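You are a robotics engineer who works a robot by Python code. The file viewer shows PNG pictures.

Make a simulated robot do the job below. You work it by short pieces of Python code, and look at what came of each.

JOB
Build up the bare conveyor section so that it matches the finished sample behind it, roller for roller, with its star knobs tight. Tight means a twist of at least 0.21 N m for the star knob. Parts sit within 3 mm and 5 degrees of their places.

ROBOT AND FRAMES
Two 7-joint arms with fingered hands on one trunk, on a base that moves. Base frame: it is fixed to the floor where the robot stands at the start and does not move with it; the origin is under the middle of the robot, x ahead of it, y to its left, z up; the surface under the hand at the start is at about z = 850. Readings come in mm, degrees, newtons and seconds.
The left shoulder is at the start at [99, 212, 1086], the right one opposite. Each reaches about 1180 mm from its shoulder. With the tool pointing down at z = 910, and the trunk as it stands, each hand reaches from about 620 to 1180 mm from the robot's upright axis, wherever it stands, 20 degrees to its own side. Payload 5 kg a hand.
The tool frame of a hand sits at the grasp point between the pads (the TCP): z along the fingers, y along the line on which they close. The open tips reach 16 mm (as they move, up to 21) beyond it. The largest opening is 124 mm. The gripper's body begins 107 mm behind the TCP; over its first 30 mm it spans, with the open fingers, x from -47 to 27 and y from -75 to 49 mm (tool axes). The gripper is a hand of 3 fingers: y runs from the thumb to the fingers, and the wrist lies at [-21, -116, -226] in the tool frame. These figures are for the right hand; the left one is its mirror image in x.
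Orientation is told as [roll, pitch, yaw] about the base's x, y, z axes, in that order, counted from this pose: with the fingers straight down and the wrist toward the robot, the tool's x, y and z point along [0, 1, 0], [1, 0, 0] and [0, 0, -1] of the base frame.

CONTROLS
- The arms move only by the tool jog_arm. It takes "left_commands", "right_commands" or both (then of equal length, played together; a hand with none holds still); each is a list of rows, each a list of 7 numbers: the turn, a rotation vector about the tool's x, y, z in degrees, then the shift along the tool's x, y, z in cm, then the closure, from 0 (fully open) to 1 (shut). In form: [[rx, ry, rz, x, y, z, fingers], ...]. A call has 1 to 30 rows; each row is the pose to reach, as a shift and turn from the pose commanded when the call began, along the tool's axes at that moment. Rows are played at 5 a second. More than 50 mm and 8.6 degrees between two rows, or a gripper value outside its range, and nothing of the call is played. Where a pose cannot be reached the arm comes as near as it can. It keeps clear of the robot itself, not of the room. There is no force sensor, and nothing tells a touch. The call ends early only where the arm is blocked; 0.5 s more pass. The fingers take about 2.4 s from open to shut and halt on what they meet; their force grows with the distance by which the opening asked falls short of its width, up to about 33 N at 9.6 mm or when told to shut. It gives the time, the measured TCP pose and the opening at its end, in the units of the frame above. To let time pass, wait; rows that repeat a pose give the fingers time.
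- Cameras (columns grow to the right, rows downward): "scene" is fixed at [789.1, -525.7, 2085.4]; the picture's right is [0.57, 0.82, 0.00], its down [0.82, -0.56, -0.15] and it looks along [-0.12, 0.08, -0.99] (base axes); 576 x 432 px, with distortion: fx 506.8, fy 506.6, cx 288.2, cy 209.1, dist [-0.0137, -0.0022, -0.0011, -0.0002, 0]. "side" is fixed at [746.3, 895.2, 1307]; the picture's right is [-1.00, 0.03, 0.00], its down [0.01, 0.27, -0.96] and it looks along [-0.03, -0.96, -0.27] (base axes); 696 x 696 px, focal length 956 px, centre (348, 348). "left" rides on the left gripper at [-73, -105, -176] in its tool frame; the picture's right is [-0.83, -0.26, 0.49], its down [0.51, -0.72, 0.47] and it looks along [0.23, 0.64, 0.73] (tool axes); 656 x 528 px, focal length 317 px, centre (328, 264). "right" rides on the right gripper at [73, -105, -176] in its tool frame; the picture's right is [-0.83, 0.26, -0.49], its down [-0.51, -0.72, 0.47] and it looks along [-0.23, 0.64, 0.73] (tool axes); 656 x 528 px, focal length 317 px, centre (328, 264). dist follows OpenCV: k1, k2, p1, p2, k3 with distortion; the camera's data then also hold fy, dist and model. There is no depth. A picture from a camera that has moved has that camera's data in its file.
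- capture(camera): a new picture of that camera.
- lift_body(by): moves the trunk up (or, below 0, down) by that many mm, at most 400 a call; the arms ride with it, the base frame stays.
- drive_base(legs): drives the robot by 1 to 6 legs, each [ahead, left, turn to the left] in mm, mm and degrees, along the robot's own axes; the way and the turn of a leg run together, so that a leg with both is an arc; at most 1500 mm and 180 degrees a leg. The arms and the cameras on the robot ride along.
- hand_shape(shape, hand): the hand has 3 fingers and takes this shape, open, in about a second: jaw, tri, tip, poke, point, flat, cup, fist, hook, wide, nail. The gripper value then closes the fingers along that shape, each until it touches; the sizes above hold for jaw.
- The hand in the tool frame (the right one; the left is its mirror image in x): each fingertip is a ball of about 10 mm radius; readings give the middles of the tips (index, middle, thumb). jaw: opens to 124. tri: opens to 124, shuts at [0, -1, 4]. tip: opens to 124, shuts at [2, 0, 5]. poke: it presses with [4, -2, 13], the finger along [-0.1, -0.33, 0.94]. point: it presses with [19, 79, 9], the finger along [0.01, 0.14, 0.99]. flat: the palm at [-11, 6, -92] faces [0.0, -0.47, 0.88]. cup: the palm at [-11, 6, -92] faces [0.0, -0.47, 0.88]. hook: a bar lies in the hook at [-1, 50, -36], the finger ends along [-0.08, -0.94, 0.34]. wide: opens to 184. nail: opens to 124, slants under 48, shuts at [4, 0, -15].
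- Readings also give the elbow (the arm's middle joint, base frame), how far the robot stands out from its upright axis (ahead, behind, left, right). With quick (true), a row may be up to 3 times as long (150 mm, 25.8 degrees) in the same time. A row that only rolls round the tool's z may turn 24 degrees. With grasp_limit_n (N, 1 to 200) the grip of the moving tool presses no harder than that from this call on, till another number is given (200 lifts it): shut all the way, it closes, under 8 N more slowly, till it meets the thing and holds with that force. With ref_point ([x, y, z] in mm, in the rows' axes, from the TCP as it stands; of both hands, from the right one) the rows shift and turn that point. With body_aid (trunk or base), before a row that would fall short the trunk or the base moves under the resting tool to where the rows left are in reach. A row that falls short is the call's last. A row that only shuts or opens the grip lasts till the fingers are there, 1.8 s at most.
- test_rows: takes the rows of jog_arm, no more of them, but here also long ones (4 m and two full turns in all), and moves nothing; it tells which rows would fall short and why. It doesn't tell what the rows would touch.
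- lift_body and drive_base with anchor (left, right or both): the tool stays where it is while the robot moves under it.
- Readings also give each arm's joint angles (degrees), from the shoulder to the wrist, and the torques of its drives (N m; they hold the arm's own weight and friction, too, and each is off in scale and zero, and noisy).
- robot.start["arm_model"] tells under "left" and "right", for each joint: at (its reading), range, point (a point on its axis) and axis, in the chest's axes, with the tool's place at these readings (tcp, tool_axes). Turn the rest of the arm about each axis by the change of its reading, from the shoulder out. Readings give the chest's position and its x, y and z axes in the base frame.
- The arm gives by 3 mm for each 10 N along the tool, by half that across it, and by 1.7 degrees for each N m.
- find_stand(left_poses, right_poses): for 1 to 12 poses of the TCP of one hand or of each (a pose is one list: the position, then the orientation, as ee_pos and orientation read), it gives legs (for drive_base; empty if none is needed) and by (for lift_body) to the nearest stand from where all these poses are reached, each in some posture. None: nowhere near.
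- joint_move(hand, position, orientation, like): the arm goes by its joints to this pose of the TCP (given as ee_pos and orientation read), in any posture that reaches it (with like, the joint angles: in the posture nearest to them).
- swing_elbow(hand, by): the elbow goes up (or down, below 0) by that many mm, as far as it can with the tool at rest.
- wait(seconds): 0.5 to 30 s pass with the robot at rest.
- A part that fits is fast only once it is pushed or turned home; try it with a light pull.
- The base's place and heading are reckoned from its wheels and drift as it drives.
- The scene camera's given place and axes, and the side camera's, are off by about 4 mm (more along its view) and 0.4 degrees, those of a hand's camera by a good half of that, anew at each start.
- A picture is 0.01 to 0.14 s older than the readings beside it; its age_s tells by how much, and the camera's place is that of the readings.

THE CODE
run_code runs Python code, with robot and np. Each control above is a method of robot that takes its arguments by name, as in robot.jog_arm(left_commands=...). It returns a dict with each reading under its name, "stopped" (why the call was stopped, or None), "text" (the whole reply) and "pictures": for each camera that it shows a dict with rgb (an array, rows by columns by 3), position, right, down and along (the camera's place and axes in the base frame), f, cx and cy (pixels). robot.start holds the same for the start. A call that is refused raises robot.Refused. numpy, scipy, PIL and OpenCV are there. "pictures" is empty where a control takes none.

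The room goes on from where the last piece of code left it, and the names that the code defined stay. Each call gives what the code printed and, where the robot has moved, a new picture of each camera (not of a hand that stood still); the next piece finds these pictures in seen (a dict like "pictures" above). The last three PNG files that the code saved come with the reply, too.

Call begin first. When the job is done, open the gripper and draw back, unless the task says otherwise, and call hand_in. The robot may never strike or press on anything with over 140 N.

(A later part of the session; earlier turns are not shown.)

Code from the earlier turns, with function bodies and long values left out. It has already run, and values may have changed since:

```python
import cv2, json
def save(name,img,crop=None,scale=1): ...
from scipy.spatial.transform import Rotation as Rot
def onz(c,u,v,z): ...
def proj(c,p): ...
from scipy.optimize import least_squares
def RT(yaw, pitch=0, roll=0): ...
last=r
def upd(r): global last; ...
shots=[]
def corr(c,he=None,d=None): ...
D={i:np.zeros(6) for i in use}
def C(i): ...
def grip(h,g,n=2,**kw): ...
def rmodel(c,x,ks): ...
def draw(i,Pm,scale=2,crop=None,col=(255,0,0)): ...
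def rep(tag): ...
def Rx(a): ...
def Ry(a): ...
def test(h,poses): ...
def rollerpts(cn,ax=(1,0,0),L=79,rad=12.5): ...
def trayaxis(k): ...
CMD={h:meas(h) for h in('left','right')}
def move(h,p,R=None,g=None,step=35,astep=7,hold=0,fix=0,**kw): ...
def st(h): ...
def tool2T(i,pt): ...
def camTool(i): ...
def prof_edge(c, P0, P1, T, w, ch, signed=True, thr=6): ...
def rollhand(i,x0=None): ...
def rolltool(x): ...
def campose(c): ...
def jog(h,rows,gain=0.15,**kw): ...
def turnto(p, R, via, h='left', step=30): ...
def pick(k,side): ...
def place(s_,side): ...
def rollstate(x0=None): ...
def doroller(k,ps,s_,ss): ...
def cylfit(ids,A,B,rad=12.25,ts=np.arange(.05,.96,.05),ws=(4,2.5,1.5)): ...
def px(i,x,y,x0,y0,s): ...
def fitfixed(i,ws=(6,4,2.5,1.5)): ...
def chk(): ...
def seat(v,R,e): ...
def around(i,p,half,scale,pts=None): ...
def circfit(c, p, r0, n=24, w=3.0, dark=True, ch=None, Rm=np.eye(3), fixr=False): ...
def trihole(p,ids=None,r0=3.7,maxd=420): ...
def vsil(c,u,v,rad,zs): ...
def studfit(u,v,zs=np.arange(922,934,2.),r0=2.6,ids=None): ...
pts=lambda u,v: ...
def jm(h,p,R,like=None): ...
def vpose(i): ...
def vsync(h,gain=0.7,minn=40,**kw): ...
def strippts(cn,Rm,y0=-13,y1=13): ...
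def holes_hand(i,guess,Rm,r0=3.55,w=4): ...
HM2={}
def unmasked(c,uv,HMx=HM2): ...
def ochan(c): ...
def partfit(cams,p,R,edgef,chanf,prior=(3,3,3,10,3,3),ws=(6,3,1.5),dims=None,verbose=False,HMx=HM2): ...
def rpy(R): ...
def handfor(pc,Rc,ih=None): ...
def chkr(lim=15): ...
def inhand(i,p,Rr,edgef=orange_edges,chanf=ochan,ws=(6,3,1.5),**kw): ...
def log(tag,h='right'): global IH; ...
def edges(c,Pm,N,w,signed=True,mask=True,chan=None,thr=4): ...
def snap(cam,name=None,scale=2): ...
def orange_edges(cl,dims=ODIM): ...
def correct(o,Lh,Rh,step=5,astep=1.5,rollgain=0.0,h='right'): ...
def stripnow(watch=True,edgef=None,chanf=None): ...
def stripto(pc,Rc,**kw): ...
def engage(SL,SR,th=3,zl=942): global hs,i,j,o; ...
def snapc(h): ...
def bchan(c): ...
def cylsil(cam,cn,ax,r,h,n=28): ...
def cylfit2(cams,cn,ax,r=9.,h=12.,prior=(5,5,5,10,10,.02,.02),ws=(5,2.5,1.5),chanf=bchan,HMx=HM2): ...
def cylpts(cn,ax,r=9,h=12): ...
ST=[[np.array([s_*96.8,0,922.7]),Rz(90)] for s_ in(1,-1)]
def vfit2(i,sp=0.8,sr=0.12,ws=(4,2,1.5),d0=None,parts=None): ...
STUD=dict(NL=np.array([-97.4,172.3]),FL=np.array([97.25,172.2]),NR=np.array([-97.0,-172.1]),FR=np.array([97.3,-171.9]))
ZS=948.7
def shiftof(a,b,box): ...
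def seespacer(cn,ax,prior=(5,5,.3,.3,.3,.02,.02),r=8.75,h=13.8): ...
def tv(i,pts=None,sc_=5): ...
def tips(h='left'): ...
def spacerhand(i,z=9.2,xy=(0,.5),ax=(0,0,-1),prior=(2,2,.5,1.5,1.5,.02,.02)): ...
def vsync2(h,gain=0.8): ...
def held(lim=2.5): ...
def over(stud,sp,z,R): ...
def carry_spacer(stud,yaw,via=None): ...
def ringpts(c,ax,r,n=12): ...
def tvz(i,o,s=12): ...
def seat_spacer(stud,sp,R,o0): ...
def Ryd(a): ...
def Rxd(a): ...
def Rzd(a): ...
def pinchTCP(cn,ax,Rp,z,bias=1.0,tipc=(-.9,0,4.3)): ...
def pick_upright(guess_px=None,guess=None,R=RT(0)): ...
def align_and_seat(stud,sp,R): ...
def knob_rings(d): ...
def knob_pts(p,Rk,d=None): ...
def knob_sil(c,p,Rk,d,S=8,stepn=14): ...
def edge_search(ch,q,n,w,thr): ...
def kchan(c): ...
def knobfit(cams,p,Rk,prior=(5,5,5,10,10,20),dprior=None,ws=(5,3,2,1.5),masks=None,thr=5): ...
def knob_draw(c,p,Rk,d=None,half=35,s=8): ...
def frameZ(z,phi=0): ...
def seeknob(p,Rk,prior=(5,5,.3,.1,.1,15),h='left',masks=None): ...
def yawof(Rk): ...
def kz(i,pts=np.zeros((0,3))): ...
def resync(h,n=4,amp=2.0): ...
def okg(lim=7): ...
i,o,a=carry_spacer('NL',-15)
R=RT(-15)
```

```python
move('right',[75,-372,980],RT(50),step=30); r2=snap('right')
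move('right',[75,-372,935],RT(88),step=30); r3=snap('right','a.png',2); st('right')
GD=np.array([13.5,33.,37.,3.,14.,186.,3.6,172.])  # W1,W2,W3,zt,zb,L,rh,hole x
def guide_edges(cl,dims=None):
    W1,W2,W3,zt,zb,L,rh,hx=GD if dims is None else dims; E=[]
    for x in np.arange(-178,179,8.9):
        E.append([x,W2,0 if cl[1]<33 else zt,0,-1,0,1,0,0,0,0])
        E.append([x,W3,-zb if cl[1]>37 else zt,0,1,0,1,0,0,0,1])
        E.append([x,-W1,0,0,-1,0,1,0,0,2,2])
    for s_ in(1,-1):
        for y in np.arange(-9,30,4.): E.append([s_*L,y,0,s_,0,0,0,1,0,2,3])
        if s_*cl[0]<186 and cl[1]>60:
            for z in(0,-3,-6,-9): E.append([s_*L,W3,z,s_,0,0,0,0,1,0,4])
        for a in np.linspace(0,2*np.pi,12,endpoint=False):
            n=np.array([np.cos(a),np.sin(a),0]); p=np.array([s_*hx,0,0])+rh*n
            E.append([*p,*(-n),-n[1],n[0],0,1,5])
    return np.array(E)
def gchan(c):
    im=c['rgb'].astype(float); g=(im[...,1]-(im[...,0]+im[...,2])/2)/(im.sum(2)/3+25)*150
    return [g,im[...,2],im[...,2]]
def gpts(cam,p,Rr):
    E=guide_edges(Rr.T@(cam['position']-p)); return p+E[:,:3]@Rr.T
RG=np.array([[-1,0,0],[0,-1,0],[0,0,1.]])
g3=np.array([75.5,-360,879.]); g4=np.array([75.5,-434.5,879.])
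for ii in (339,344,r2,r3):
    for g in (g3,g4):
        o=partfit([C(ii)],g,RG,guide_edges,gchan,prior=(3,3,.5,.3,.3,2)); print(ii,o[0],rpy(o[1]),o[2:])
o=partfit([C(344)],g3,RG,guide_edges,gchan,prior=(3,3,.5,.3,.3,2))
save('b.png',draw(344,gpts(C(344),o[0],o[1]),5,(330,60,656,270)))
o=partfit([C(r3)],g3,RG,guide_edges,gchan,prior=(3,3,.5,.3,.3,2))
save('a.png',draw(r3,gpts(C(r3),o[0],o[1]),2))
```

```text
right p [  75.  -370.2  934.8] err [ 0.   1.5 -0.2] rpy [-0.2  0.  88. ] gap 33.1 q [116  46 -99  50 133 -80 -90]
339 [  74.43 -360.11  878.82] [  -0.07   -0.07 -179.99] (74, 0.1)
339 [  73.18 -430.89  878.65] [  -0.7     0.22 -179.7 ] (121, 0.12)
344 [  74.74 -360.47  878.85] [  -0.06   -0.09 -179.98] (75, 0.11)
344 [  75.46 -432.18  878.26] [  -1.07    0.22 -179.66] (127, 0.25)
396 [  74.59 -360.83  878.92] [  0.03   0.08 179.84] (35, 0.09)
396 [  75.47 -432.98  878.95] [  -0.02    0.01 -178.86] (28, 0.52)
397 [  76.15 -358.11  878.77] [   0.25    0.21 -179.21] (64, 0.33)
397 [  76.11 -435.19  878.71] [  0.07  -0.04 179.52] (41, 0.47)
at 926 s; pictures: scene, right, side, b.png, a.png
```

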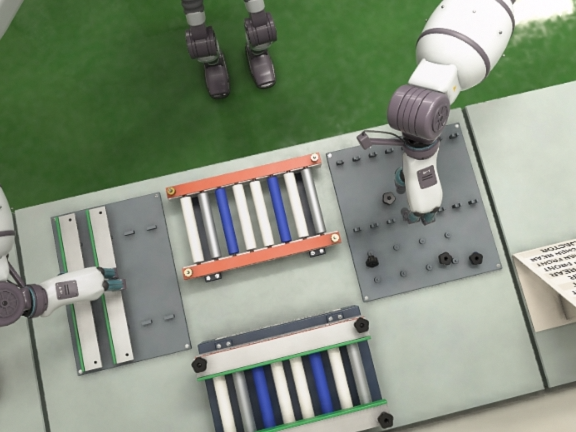

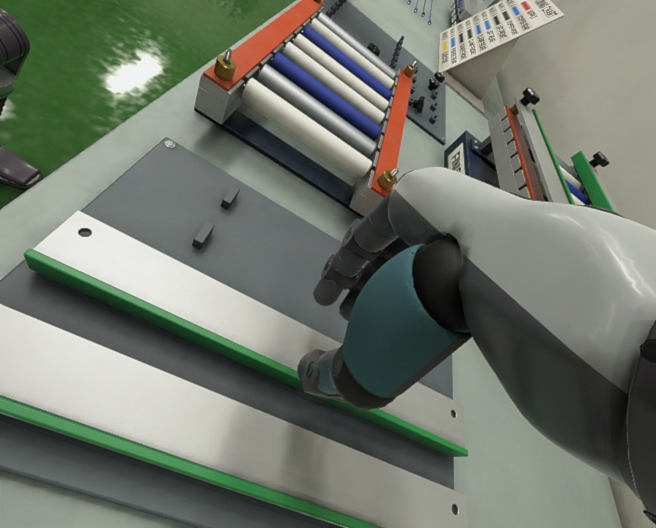

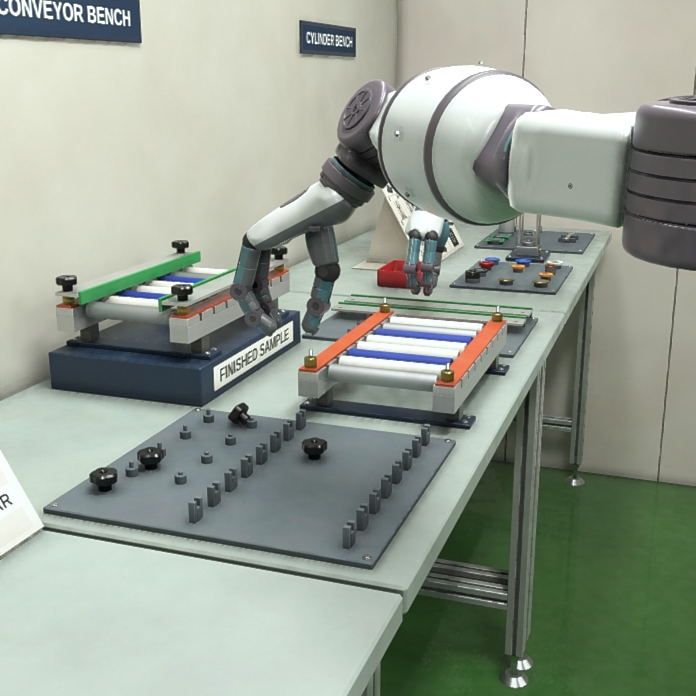

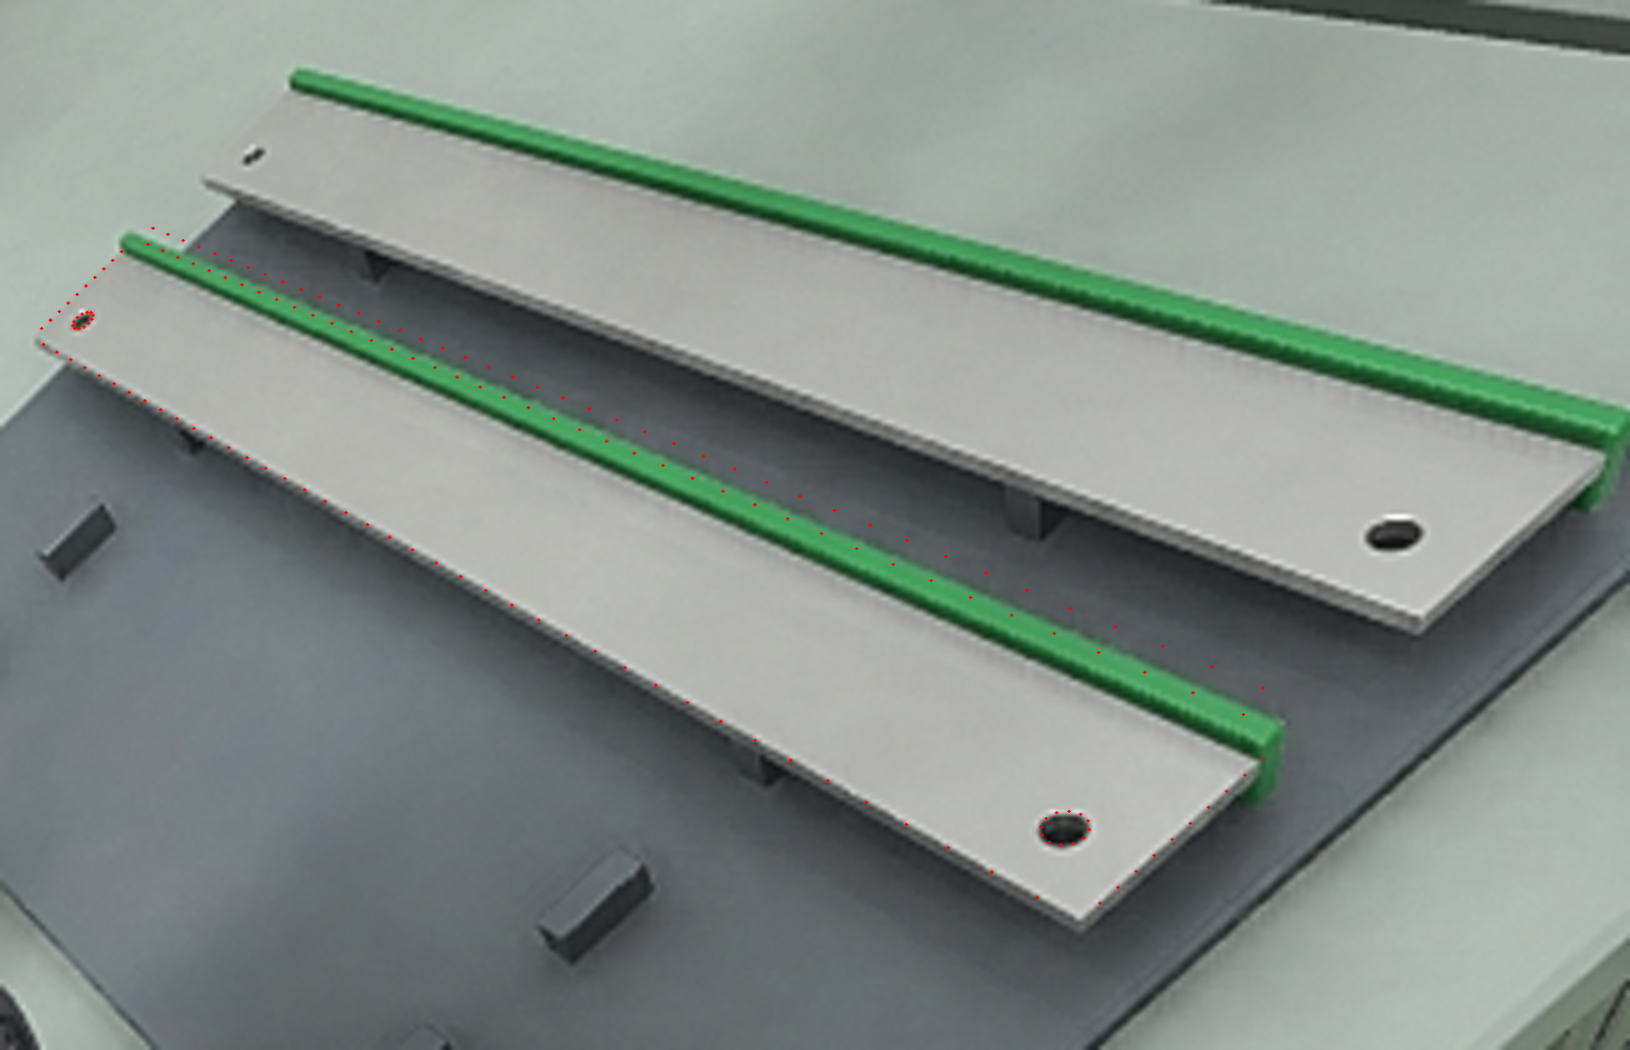

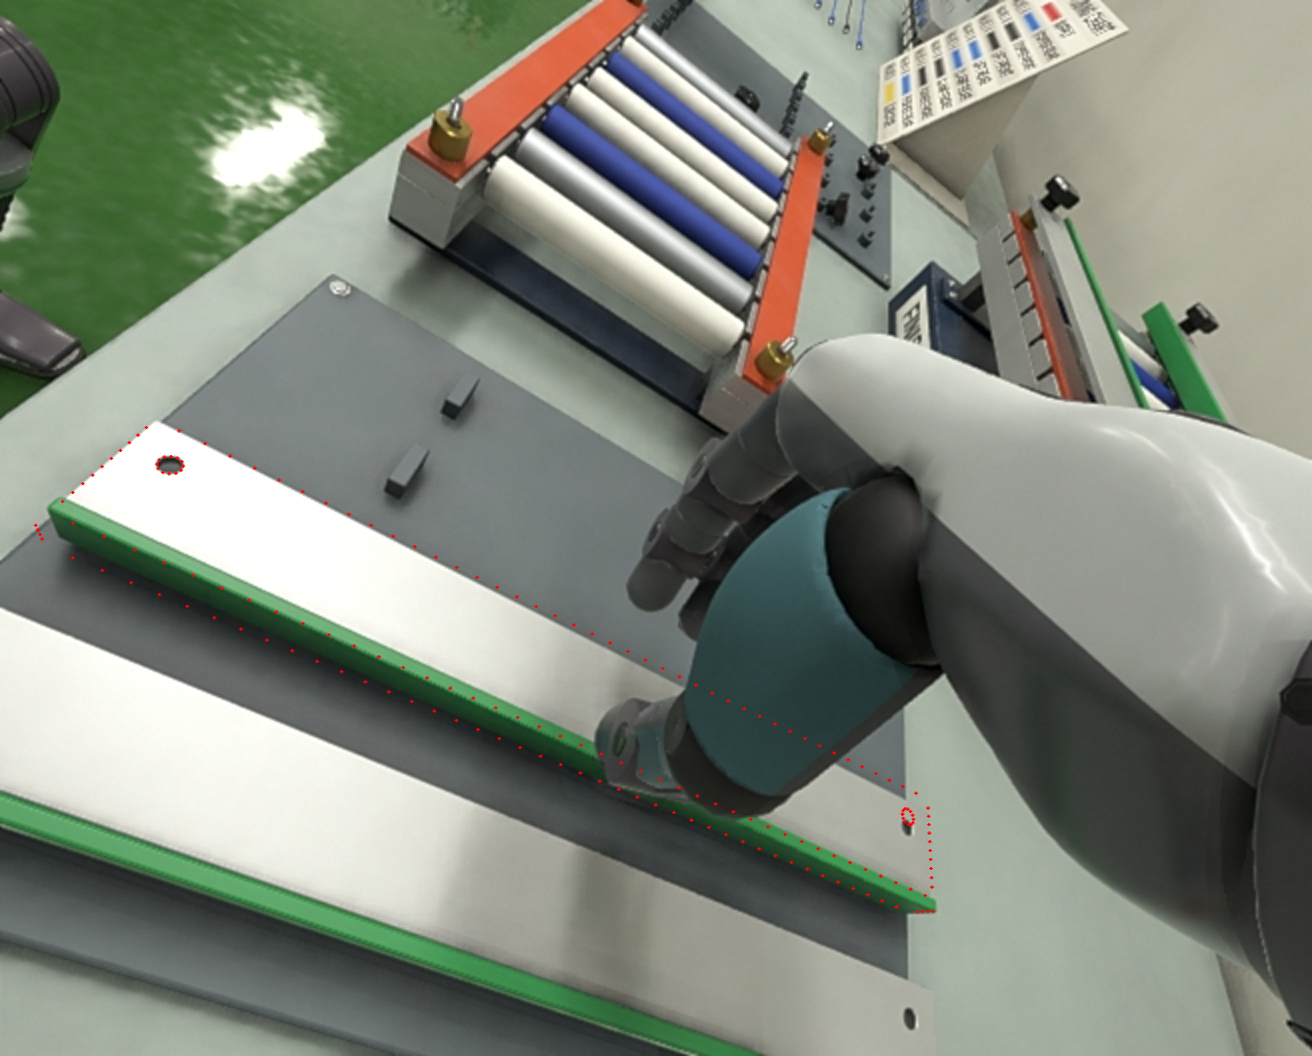

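```python
def dimfit(cams,p,R,d0,ws=(6,3,1.5,1.5),dpr=(1,3,3,1,2,1,.3,.01),ppr=(1.5,1.5,1.,.15,.15,.3)):
    n=len(cams); x=np.zeros(8+6*n); pr=np.r_[dpr,np.tile(ppr,n)]; chs=[gchan(c) for c in cams]
    def pose(x,k): y=x[8+6*k:14+6*k]; return p+R@y[:3],R@Rot.from_rotvec(y[3:],degrees=True).as_matrix()
    cls=[R.T@(c['position']-p) for c in cams]
    for w in ws:
        obs=[]
        for k,(c,ch) in enumerate(zip(cams,chs)):
            pp,Rr=pose(x,k); E=guide_edges(cls[k],d0+x[:8])
            for m in range(3):
                idx=np.where(E[:,9]==m)[0]; e=E[idx]; P0=pp+e[:,:3]@Rr.T
                if m==1 and w>3.1: continue
                ok,q,nn=prof_edge(c,P0,P0+e[:,3:6]@Rr.T*.3,e[:,6:9]@Rr.T,min(w,2) if m==1 else w,ch[m],True,thr=6); ok&=unmasked(c,q,HM2)&((P0-c['position'])@c['along']>20)
                obs.append((k,idx[ok],q[ok],nn[ok]))
        def f(x,raw=False):
            Es=[guide_edges(cl,d0+x[:8]) for cl in cls]; out=[]
            for k,idx,q,nn in obs:
                pp,Rr=pose(x,k); out.append(((proj(cams[k],pp+Es[k][idx,:3]@Rr.T)-q)*nn).sum(1))
            e=np.concatenate(out)
            if raw: return e
            e=e/.35; return np.r_[np.sign(e)*np.sqrt(np.log1p(e*e))*.7,x/pr]
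        x=least_squares(f,x,x_scale=pr).x
    e=f(x,True); return d0+x[:8],[pose(x,k) for k in range(n)],len(e),np.median(np.abs(e))
d0=np.array([13.5,28.,32.,3.,14.,186.,3.6,172.])
for g in (np.array([75,-360.3,879.]),np.array([75,-434.,879.])):
    d,ps,n,e=dimfit([C(339),C(344),C(r2),C(r3),C(309)],g,RG,d0); print(d,n,e); print([np.round(p_[0],1).tolist() for p_ in ps])
```

```text
[ 12.93  27.49  32.79   3.76  14.91 185.8    3.46 172.  ] 606 0.07346884519792041
[[74.4, -359.7, 878.7], [74.6, -360.0, 878.9], [74.5, -359.9, 877.5], [76.5, -360.9, 878.7], [74.8, -359.9, 878.6]]
[ 12.89  27.41  32.99   2.81  12.39 185.85   3.38 172.  ] 541 0.0782724895188815
[[74.3, -434.4, 879.0], [74.5, -434.9, 879.2], [75.0, -435.1, 879.5], [77.6, -435.2, 876.7], [74.2, -434.3, 879.2]]
at 926 s; pictures: none, as the robot has not moved
```

```python
GD=np.array([12.9,27.5,32.9,3.4,14.3,185.8,3.45,172.])
def guide_edges(cl,dims=None):
    W1,W2,W3,zt,zb,L,rh,hx=GD if dims is None else dims; E=[]
    for x in np.arange(-178,179,8.9):
        E.append([x,W2,0 if cl[1]<27.5 else zt,0,-1,0,1,0,0,0,0])
        E.append([x,W3,-zb if cl[1]>33 else zt,0,1,0,1,0,0,0,1])
        E.append([x,-W1,0,0,-1,0,1,0,0,2,2])
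    for s_ in(1,-1):
        for y in np.arange(-9,25,4.): E.append([s_*L,y,0,s_,0,0,0,1,0,2,3])
        if s_*cl[0]<186 and cl[1]>60:
            for z in(0,-3,-6,-9): E.append([s_*L,W3,z,s_,0,0,0,0,1,0,4])
        for a in np.linspace(0,2*np.pi,12,endpoint=False):
            n=np.array([np.cos(a),np.sin(a),0]); p=np.array([s_*hx,0,0])+rh*n
            E.append([*p,*(-n),-n[1],n[0],0,1,5])
    return np.array(E)
def seeguide(g,Rg,prior=(3,3,.7,.3,.3,2),ws=(6,3,1.5)):
    i=snap('right'); p,Rc=CMD['right']; o=partfit([camTool(i)],Rc.T@(g-p),Rc.T@Rg,guide_edges,gchan,prior=prior,ws=ws)
    print('tool',o[0],'bench',p+Rc@o[0],rpy(Rc@o[1]),o[2:]); return i,p+Rc@o[0],Rc@o[1],o
g3=np.array([75,-360.,878.8]); Rp=RT(89.7)@Rx(-1.5)
grip('right',0.555,3,grasp_limit_n=18); print(tips('right'))
move('right',[75,-370,908],Rp,step=12)
i,g,Rg,o=seeguide(g3,RG); st('right')
save('a.png',draw(camTool(i),gpts(camTool(i),o[0],o[1]),2))
```

```text
(52.2, [[8.4, 37.0, 5.1], [-15.4, 37.7, 5.2], [-1.2, -38.2, 4.6]])
tool [-0.45  8.66 29.79] bench [  75.64 -360.56  878.68] [   0.06   -0.05 -179.9 ] (123, 0.08)
right p [  76.  -369.9  909.6] err [0.9 0.1 1.4] rpy [ 0.2 -1.4 89.7] gap 52.3 q [114  44 -99  46 135 -81 -95]
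at 928 s; pictures: scene, right, side, a.png
```

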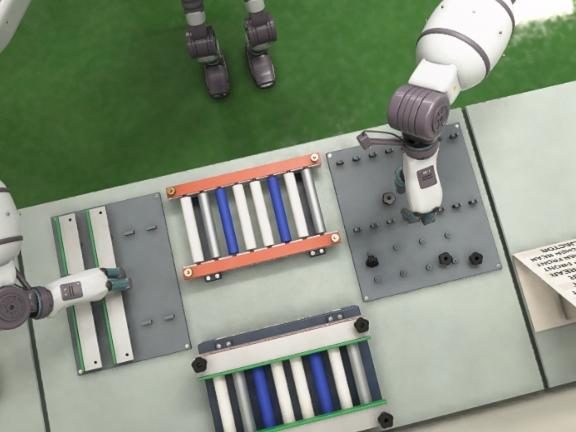

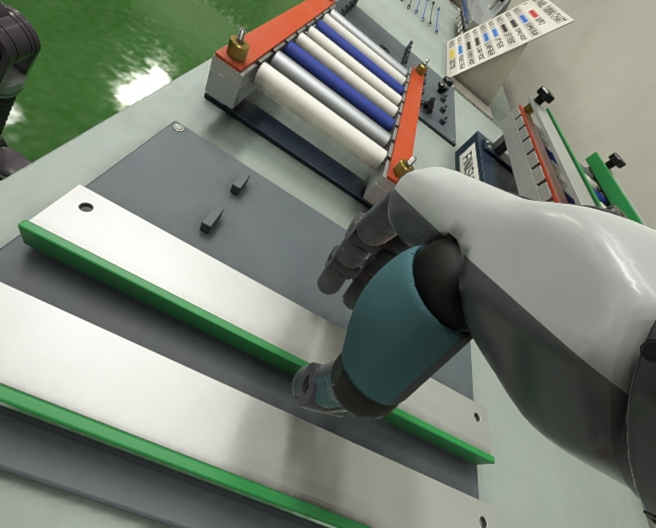

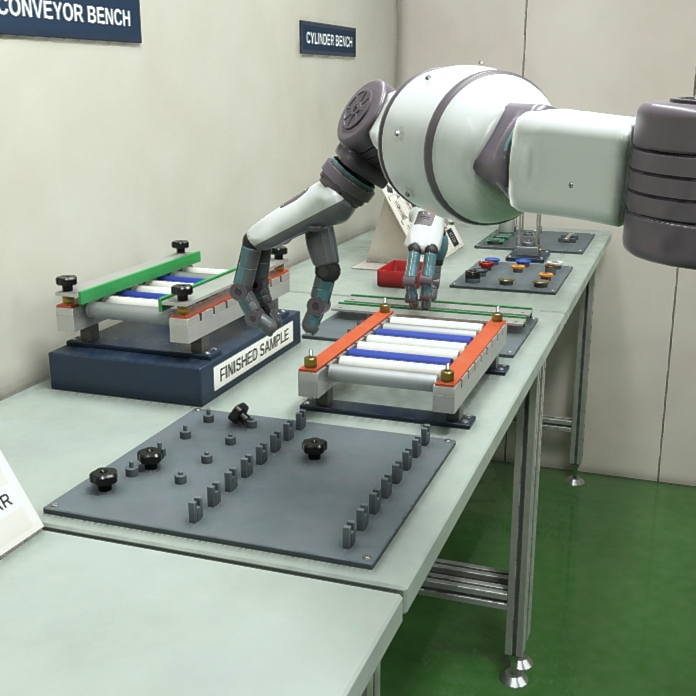

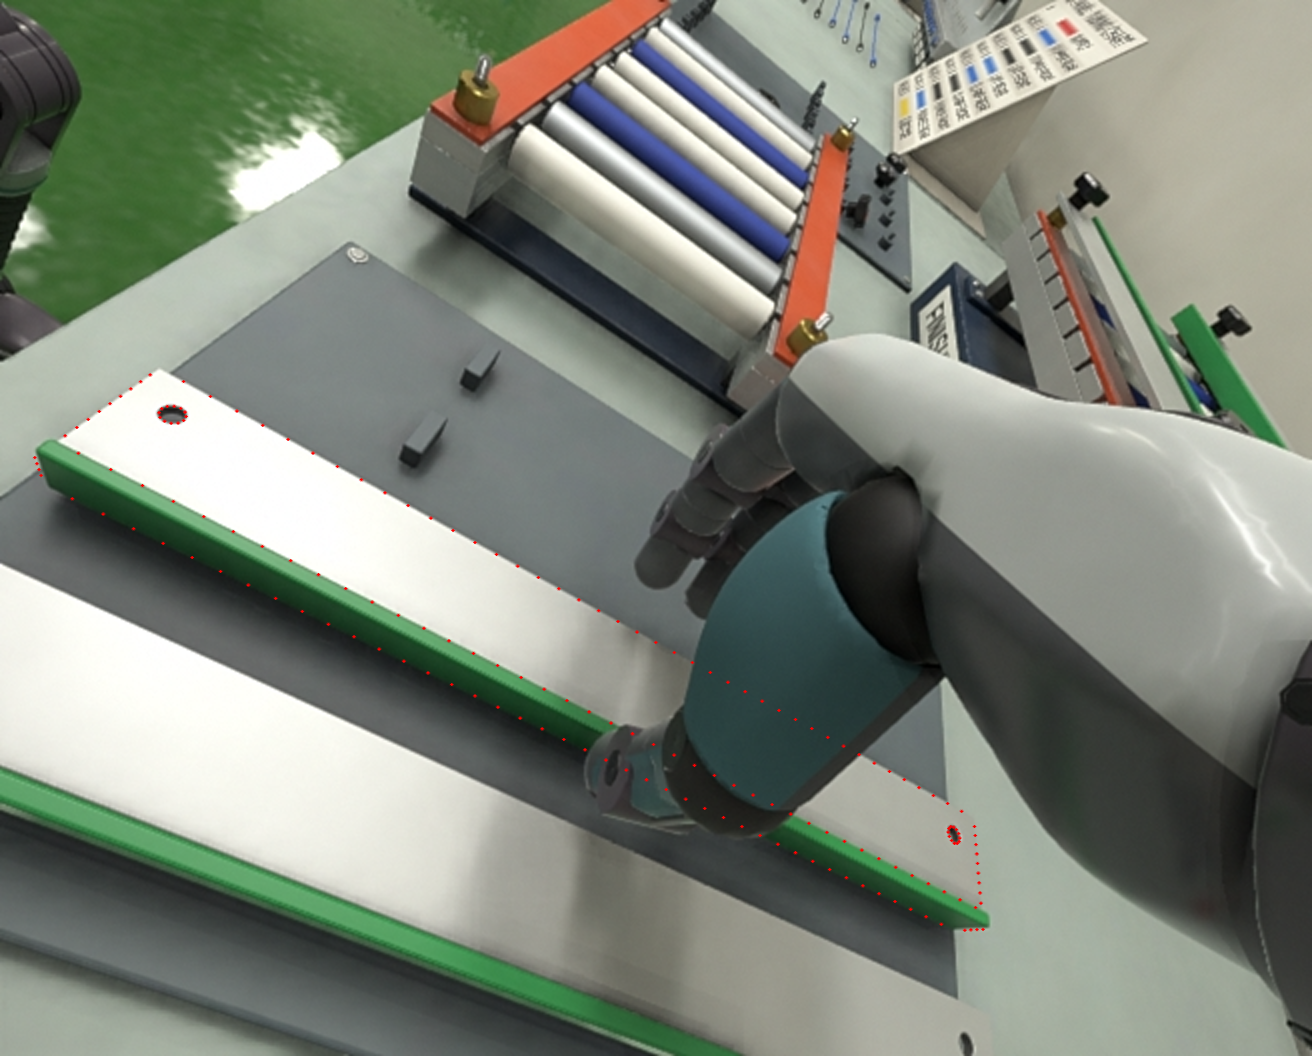

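```python
tp=np.array([g[0]-.5,g[1]-10+.2,880.2])
move('right',tp+[0,0,10],Rp,step=8,gain=0)
move('right',tp,Rp,step=5,gain=0); st('right')
i,g_,Rg_,o=seeguide(g,Rg); IH=[o[0],o[1]]
grip('right',1.0,5,grasp_limit_n=18); print(tips('right'))
def glog(tag,prior=(3,3,3,5,1,2)):
    global IH
    i=snap('right'); o=partfit([camTool(i)],IH[0],IH[1],guide_edges,gchan,prior=prior,ws=(6,3,1.5)); IH=[o[0],o[1]]
    Rb=CMD['right'][1]@o[1]
    print(tag,last['clock'],o[0],'tilt(roll,pitch)',np.round(np.degrees([np.arcsin(Rb[2,1]),np.arcsin(Rb[2,0])]),2),'yaw in hand',round(np.degrees(np.arctan(o[1][1,0]/o[1][0,0])),2),o[2:],'gap',last['right_finger_gap'])
    return i,o
i,o=glog('closed')
move('right',tp+[0,0,5],Rp,step=2.5,gain=0); i,o=glog('lift')
upd(robot.wait(seconds=2)); i,o=glog('wait'); print(tips('right'))
save('a.png',draw(camTool(i),gpts(camTool(i),o[0],o[1]),2))
```

```text
right p [  76.4 -370.6  880.7] err [ 1.2 -0.3  0.5] rpy [ 0.2 -1.4 89.7] gap 52.3 q [111  43 -98  45 134 -80 -96]
tool [-0.67  9.69  1.62] bench [  75.86 -360.63  878.83] [   0.06   -0.02 -179.85] (122, 0.11)
(40.9, [[8.2, 30.5, 4.5], [-15.4, 30.5, 5.1], [-0.1, -31.6, 3.3]])
closed 932.1 [-0.78  8.72  1.46] tilt(roll,pitch) [-0.24  0.03] yaw in hand 0.0 (124, 0.1) gap 40.9
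lift 932.8 [-1.05  8.56  1.44] tilt(roll,pitch) [-0.17  0.08] yaw in hand 0.16 (122, 0.11) gap 40.9
wait 934.8 [-1.1   8.6   1.46] tilt(roll,pitch) [-0.17  0.03] yaw in hand -0.06 (123, 0.12) gap 40.8
(40.8, [[8.2, 30.5, 4.5], [-15.4, 30.5, 5.1], [-0.1, -31.6, 3.3]])
at 935 s; pictures: scene, right, side, a.png
```

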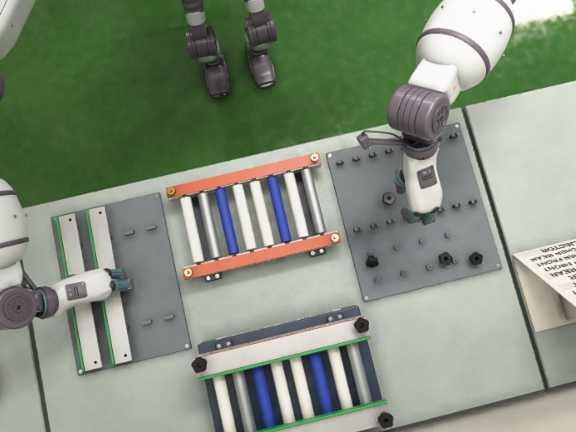

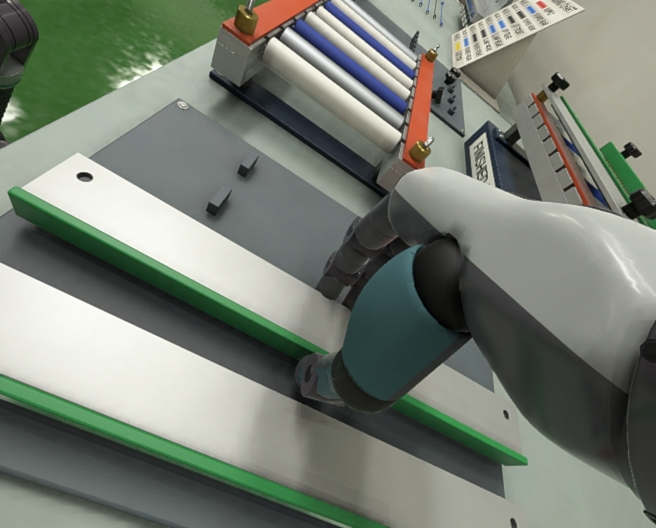

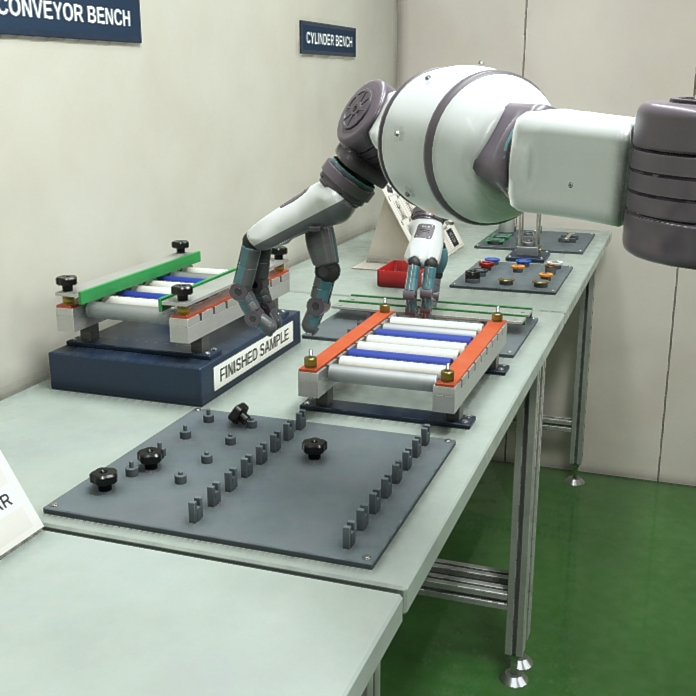

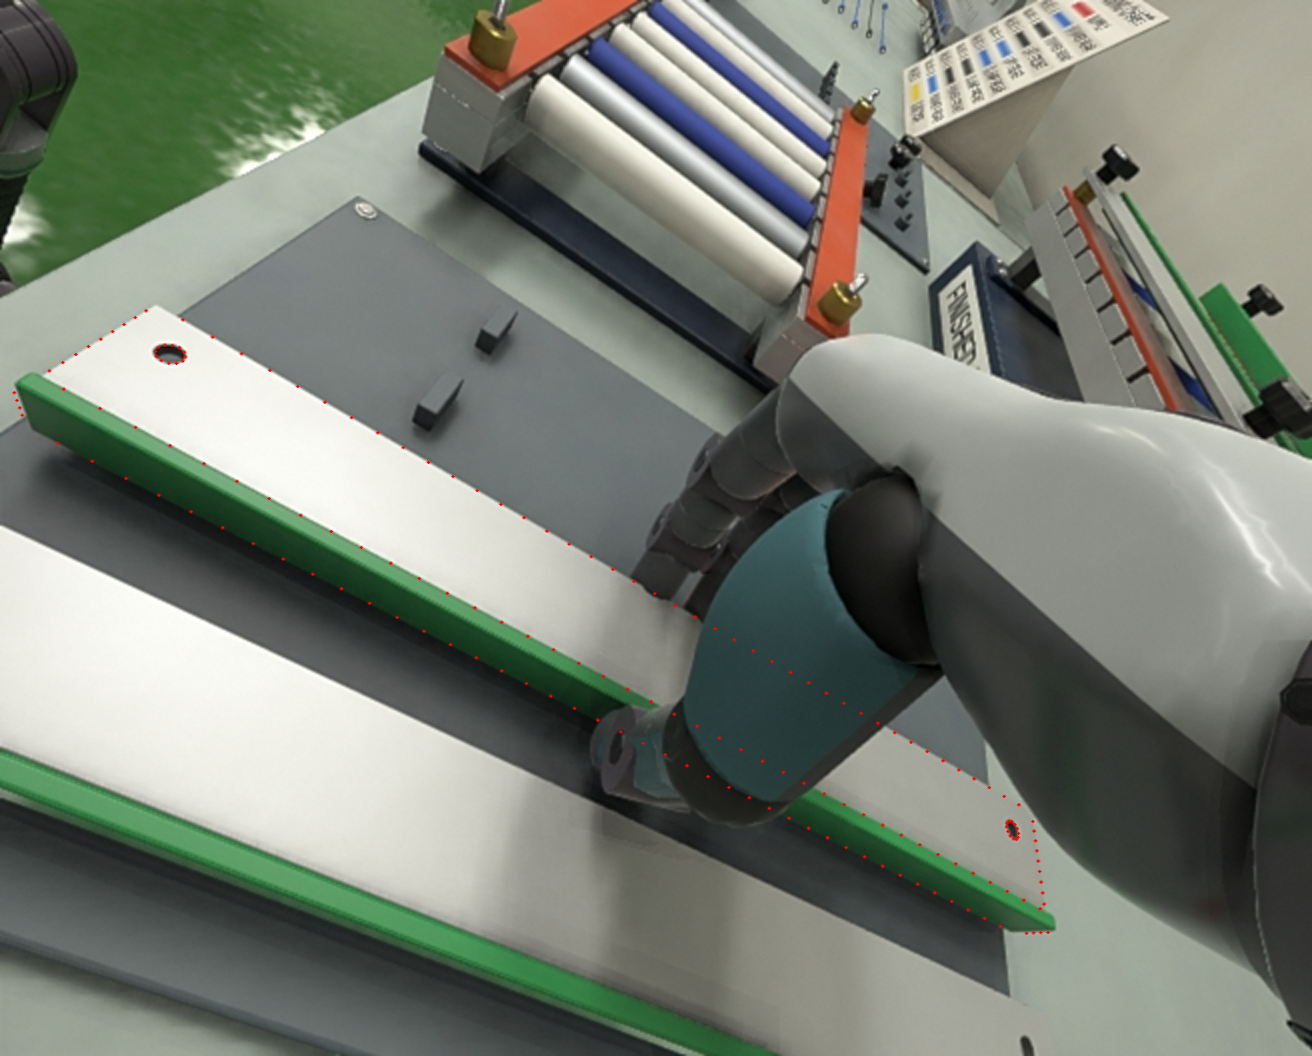

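```python
move('right',[72,-372,912],Rp,step=6); i,o=glog('up'); chkr(36)
grip('left',0.9,2)
move('left',[97.25+74,276,1000],RT(20),step=30); move('left',[97.25+74,276,975],RT(20),step=12)
j=vsync2('left'); WC=dict(shots[j]); WD=[D[j].copy()]
SL=np.array(STUD['FL'],float); SR=np.array(STUD['FR'],float)
def studpts(s):
    t=np.linspace(0,2*np.pi,10,endpoint=False); return np.vstack([np.c_[s[0]+r*np.cos(t),s[1]+r*np.sin(t),np.full(10,z)] for r,z in((2,ZS),(8.75,936.4))])
save('a.png',around(j,np.array([*SL,ZS]),30,10,studpts(SL)))
for yw,pp in [(68,(66,-385)),(45,(60,-395)),(22,(60,-395)),(0,(60,-395))]:
    move('right',[*pp,914],RT(yw)@Rx(-1.5),step=8,astep=2); i,o=glog(f'yaw{yw}'); chkr(36)
    assert abs((CMD['right'][1]@o[1])[2,0])<0.04
```

```text
up 936.2 [-0.38  8.99  1.92] tilt(roll,pitch) [-0.54 -0.19] yaw in hand 0.05 (121, 0.07) gap 40.8
gap 40.8; vis-cmd [-0.16 -0.8  -0.04] [-0.09  0.01 -0.13] 20
yaw68 943.4 [-0.23  8.9   1.96] tilt(roll,pitch) [-0.54 -0.03] yaw in hand 0.33 (119, 0.07) gap 40.3
gap 40.3; yaw45 946.3 [-0.17  8.96  2.03] tilt(roll,pitch) [-0.54 -0.19] yaw in hand -0.09 (119, 0.14) gap 40.5
gap 40.5; yaw22 949.1 [-0.67  9.01  2.03] tilt(roll,pitch) [-0.06  0.36] yaw in hand -1.38 (120, 0.13) gap 40.2
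gap 40.2; yaw0 951.9 [-0.36  8.85  2.13] tilt(roll,pitch) [0.   0.68] yaw in hand -0.39 (119, 0.09) gap 39.8
gap 39.8;
at 952 s; pictures: scene, right, left, side, a.png
```

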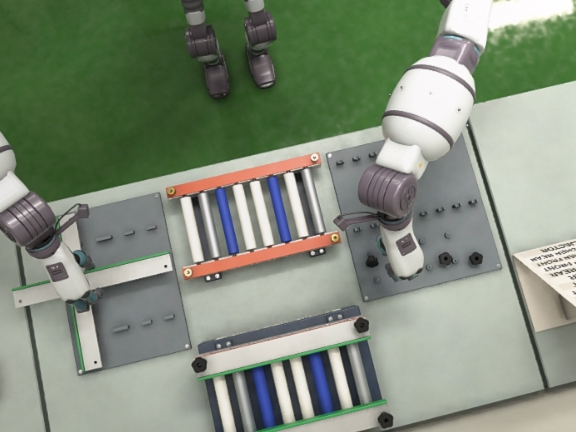

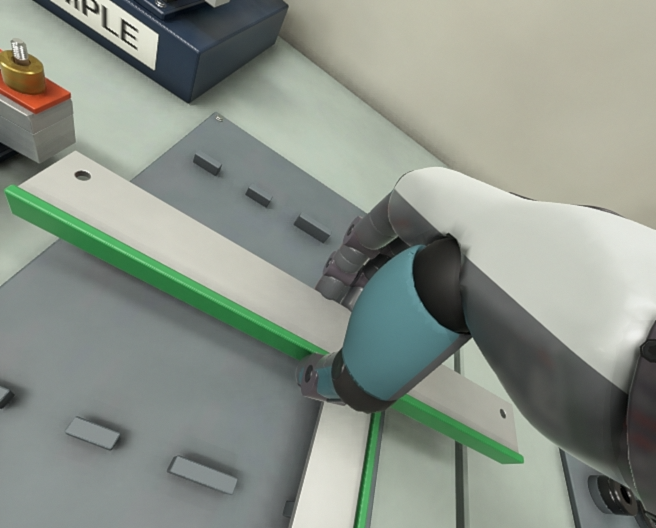

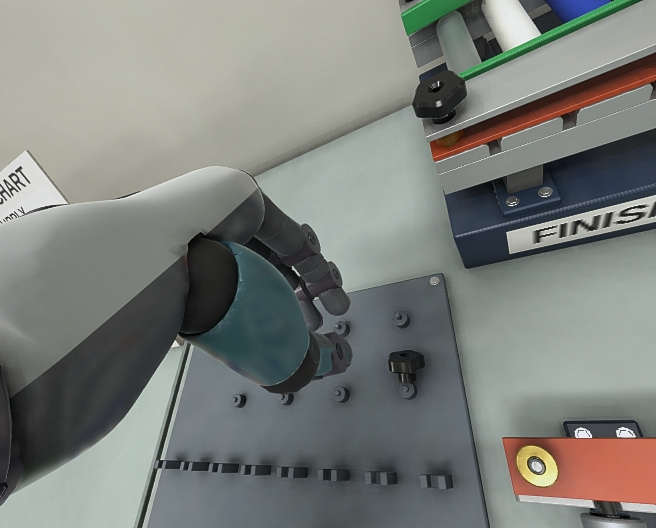

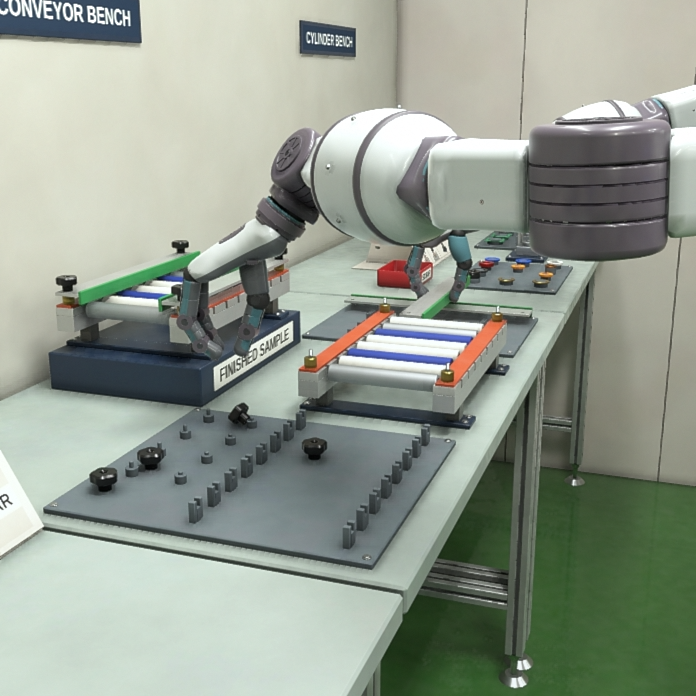

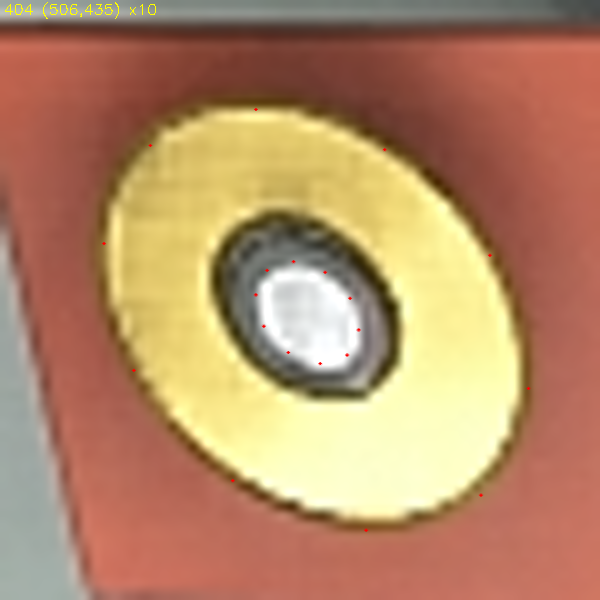

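```python
Rp=RT(0)@Rx(-1.5)
move('right',[60,-400,985],Rp,step=10); i,o=glog('up'); chkr(36)
move('right',[100,-200,985],Rp,step=14); i,o=glog('mid'); chkr(36)
move('right',[125,0,980],Rp,step=14); i,o=glog('there'); chkr(36)
i=vsync2('right')
Ept=np.vstack([pp+orange_edges(Rr.T@(C(i)['position']-pp))[:,:3]@Rr.T for pp,Rr in ST]+[studpts(STUD[k]) for k in STUD])
save('a.png',draw(i,Ept,2))
```

```text
up 953.9 [0.05 9.05 2.29] tilt(roll,pitch) [-0.27  0.76] yaw in hand -0.35 (127, 0.17) gap 39.8
gap 39.8; mid 957.4 [-0.25  9.3   2.8 ] tilt(roll,pitch) [ 0.73 -0.5 ] yaw in hand 0.99 (114, 0.08) gap 38.6
gap 38.6; there 960.9 [-0.35  9.41  2.72] tilt(roll,pitch) [ 0.58 -0.67] yaw in hand -0.08 (135, 0.09) gap 38.4
gap 38.4; vis-cmd [-0.2  -0.09  0.22] [-0.09  0.09 -0.01] 74
at 961 s; pictures: scene, right, side, a.png
```

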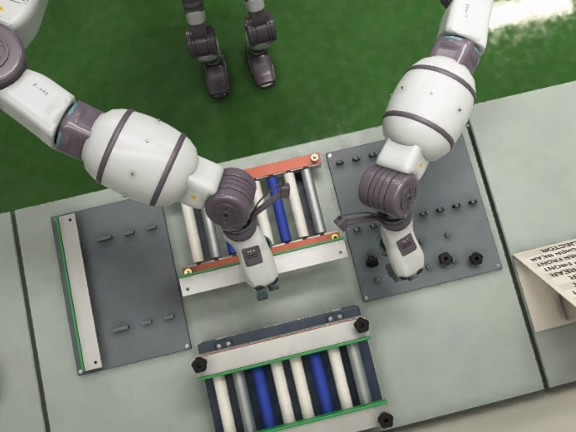

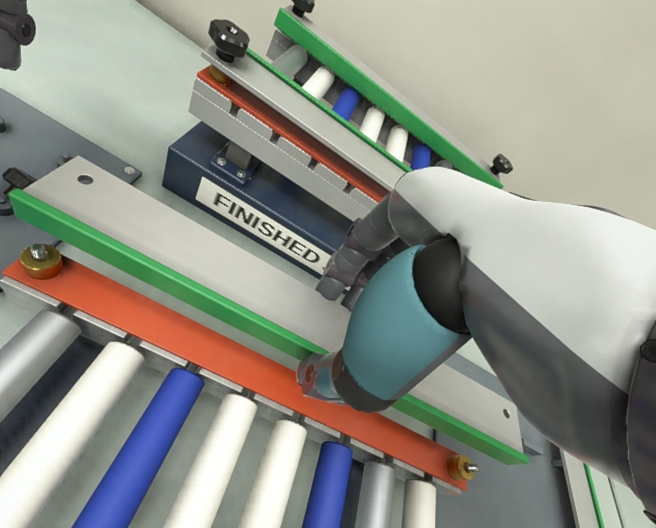

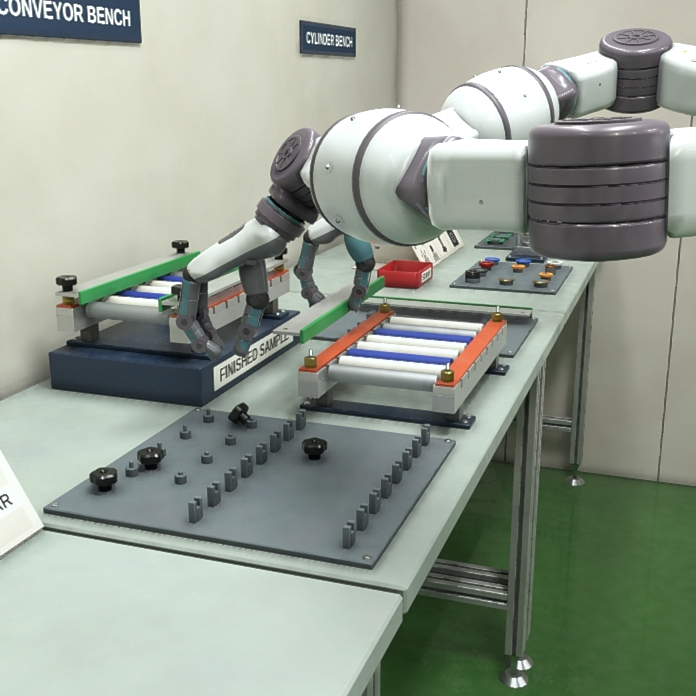

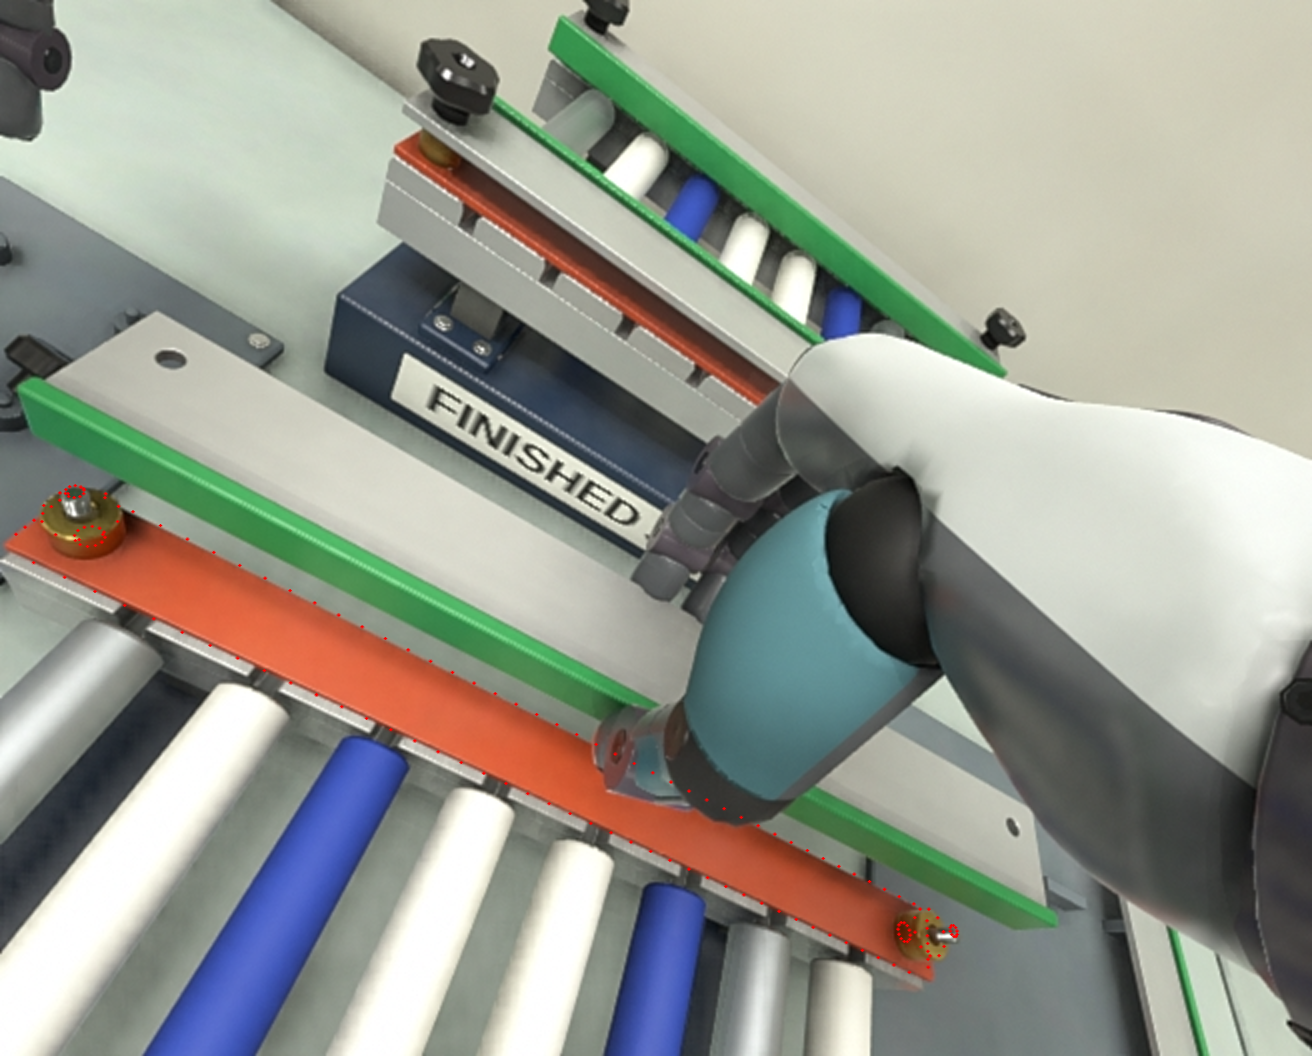

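```python
iref=i
def roller_pts(cpos,rv):
    P=[];N=[];K=[]
    for k,(v,z) in enumerate(rv):
        d=np.array([cpos[1]-v,cpos[2]-z]); L=np.linalg.norm(d); a0=np.arctan2(d[1],d[0]); b=np.arccos(12.5/L)
        for s_ in(1,-1):
            n=np.array([0,np.cos(a0+s_*b),np.sin(a0+s_*b)])
            for u in np.arange(-70,71,7.): P.append(np.array([u,v,z])+12.5*n); N.append(n); K.append(2*k+(s_>0))
    return np.array(P),np.array(N),np.array(K)
def roller_obs(c,rv,w,part=None):
    P,N,K=roller_pts(c['position'],rv); im=c['rgb'].astype(float)
    ok,q,n=prof_edge(c,P,P+N*.3,np.tile([1.,0,0],(len(P),1)),w,im,False,thr=9); ok&=unmasked(c,q,HM2)&((P-c['position'])@c['along']>20)
    if part is not None:   # drop points hidden by the rail
        pp,Rr=part; box=np.array([[x,y,z] for x in(-190,190) for y in(-17,37) for z in(7,-18)])@Rr.T+pp
        box=box[(box-c['position'])@c['along']>10]; hull=cv2.convexHull(proj(c,box).astype(np.float32))
        ok&=np.array([cv2.pointPolygonTest(hull,(float(a),float(b)),False)<0 for a,b in q])
    return P[ok],q[ok],n[ok],K[ok]
c=C(iref); print([np.round(onz(c,*p_,922),1).tolist() for p_ in [(20,360),(75,400),(150,425),(212,460),(275,480),(326,490),(376,500),(420,510)]])
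```

```text
[[47.4, 144.2, 922.0], [39.9, 109.0, 922.0], [42.3, 67.3, 922.0], [37.7, 25.0, 922.0], [40.2, -18.2, 922.0], [45.8, -56.1, 922.0], [51.8, -98.0, 922.0], [57.0, -139.5, 922.0]]
at 961 s; pictures: none, as the robot has not moved
```

```python
RV=np.array([[v,910.5] for v in np.linspace(150.5,-150.5,8)])
c=C(iref)
for w in (8,4,2):
    P,q,n,K=roller_obs(c,RV,w)
    e=((proj(c,P)-q)*n).sum(1); Jv=((proj(c,P+[0,1,0])-proj(c,P))*n).sum(1)
    for k in range(8):
        m=K//2==k
        if m.sum()>5: RV[k,0]-=np.median(e[m]/Jv[m])
print(RV[:,0])
P,q,n,K=roller_obs(c,RV,2); e=((proj(c,P)-q)*n).sum(1)
ROFF=np.array([np.median(e[K==k]) if (K==k).sum()>4 else np.nan for k in range(16)]); print(np.round(ROFF,2),np.bincount(K,minlength=16), np.nanmedian(np.abs(e-ROFF[K])))
def vfit3(i,part=None,sp=.6,sr=.12):
    d0=D[i].copy(); d=d0.copy()
    for w in (3,1.5):
        P,q,n,K=roller_obs(corr(shots[i],d=d),RV,w,part); m=~np.isnan(ROFF[K]); P,q,n,K=P[m],q[m],n[m],K[m]
        def f(d):
            e=(((proj(corr(shots[i],d=d),P)-q)*n).sum(1)-ROFF[K])/.35
            return np.r_[np.sign(e)*np.sqrt(np.log1p(e*e))*.5,(d-d0)[:3]/sp,(d-d0)[3:]/sr]
        d=least_squares(f,d).x
    D[i]=d; return d-d0,len(P)
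print(vfit3(iref))
save('a.png',draw(iref,P,2))
```

```text
[ 146.31  105.49   62.27   20.41  -21.75  -63.9  -105.58 -148.35]
[  nan -0.02   nan  0.    0.14  0.15  0.25  0.24  1.1   0.08  0.13  0.05  0.14   nan   nan   nan] [ 3  7  0 12 12 11 10  9  7  8  7  6  5  4  4  3] 0.1273508607658475
(array([ 0.  ,  0.04,  0.01, -0.  , -0.  ,  0.03]), 95)
at 961 s; pictures: a.png
```

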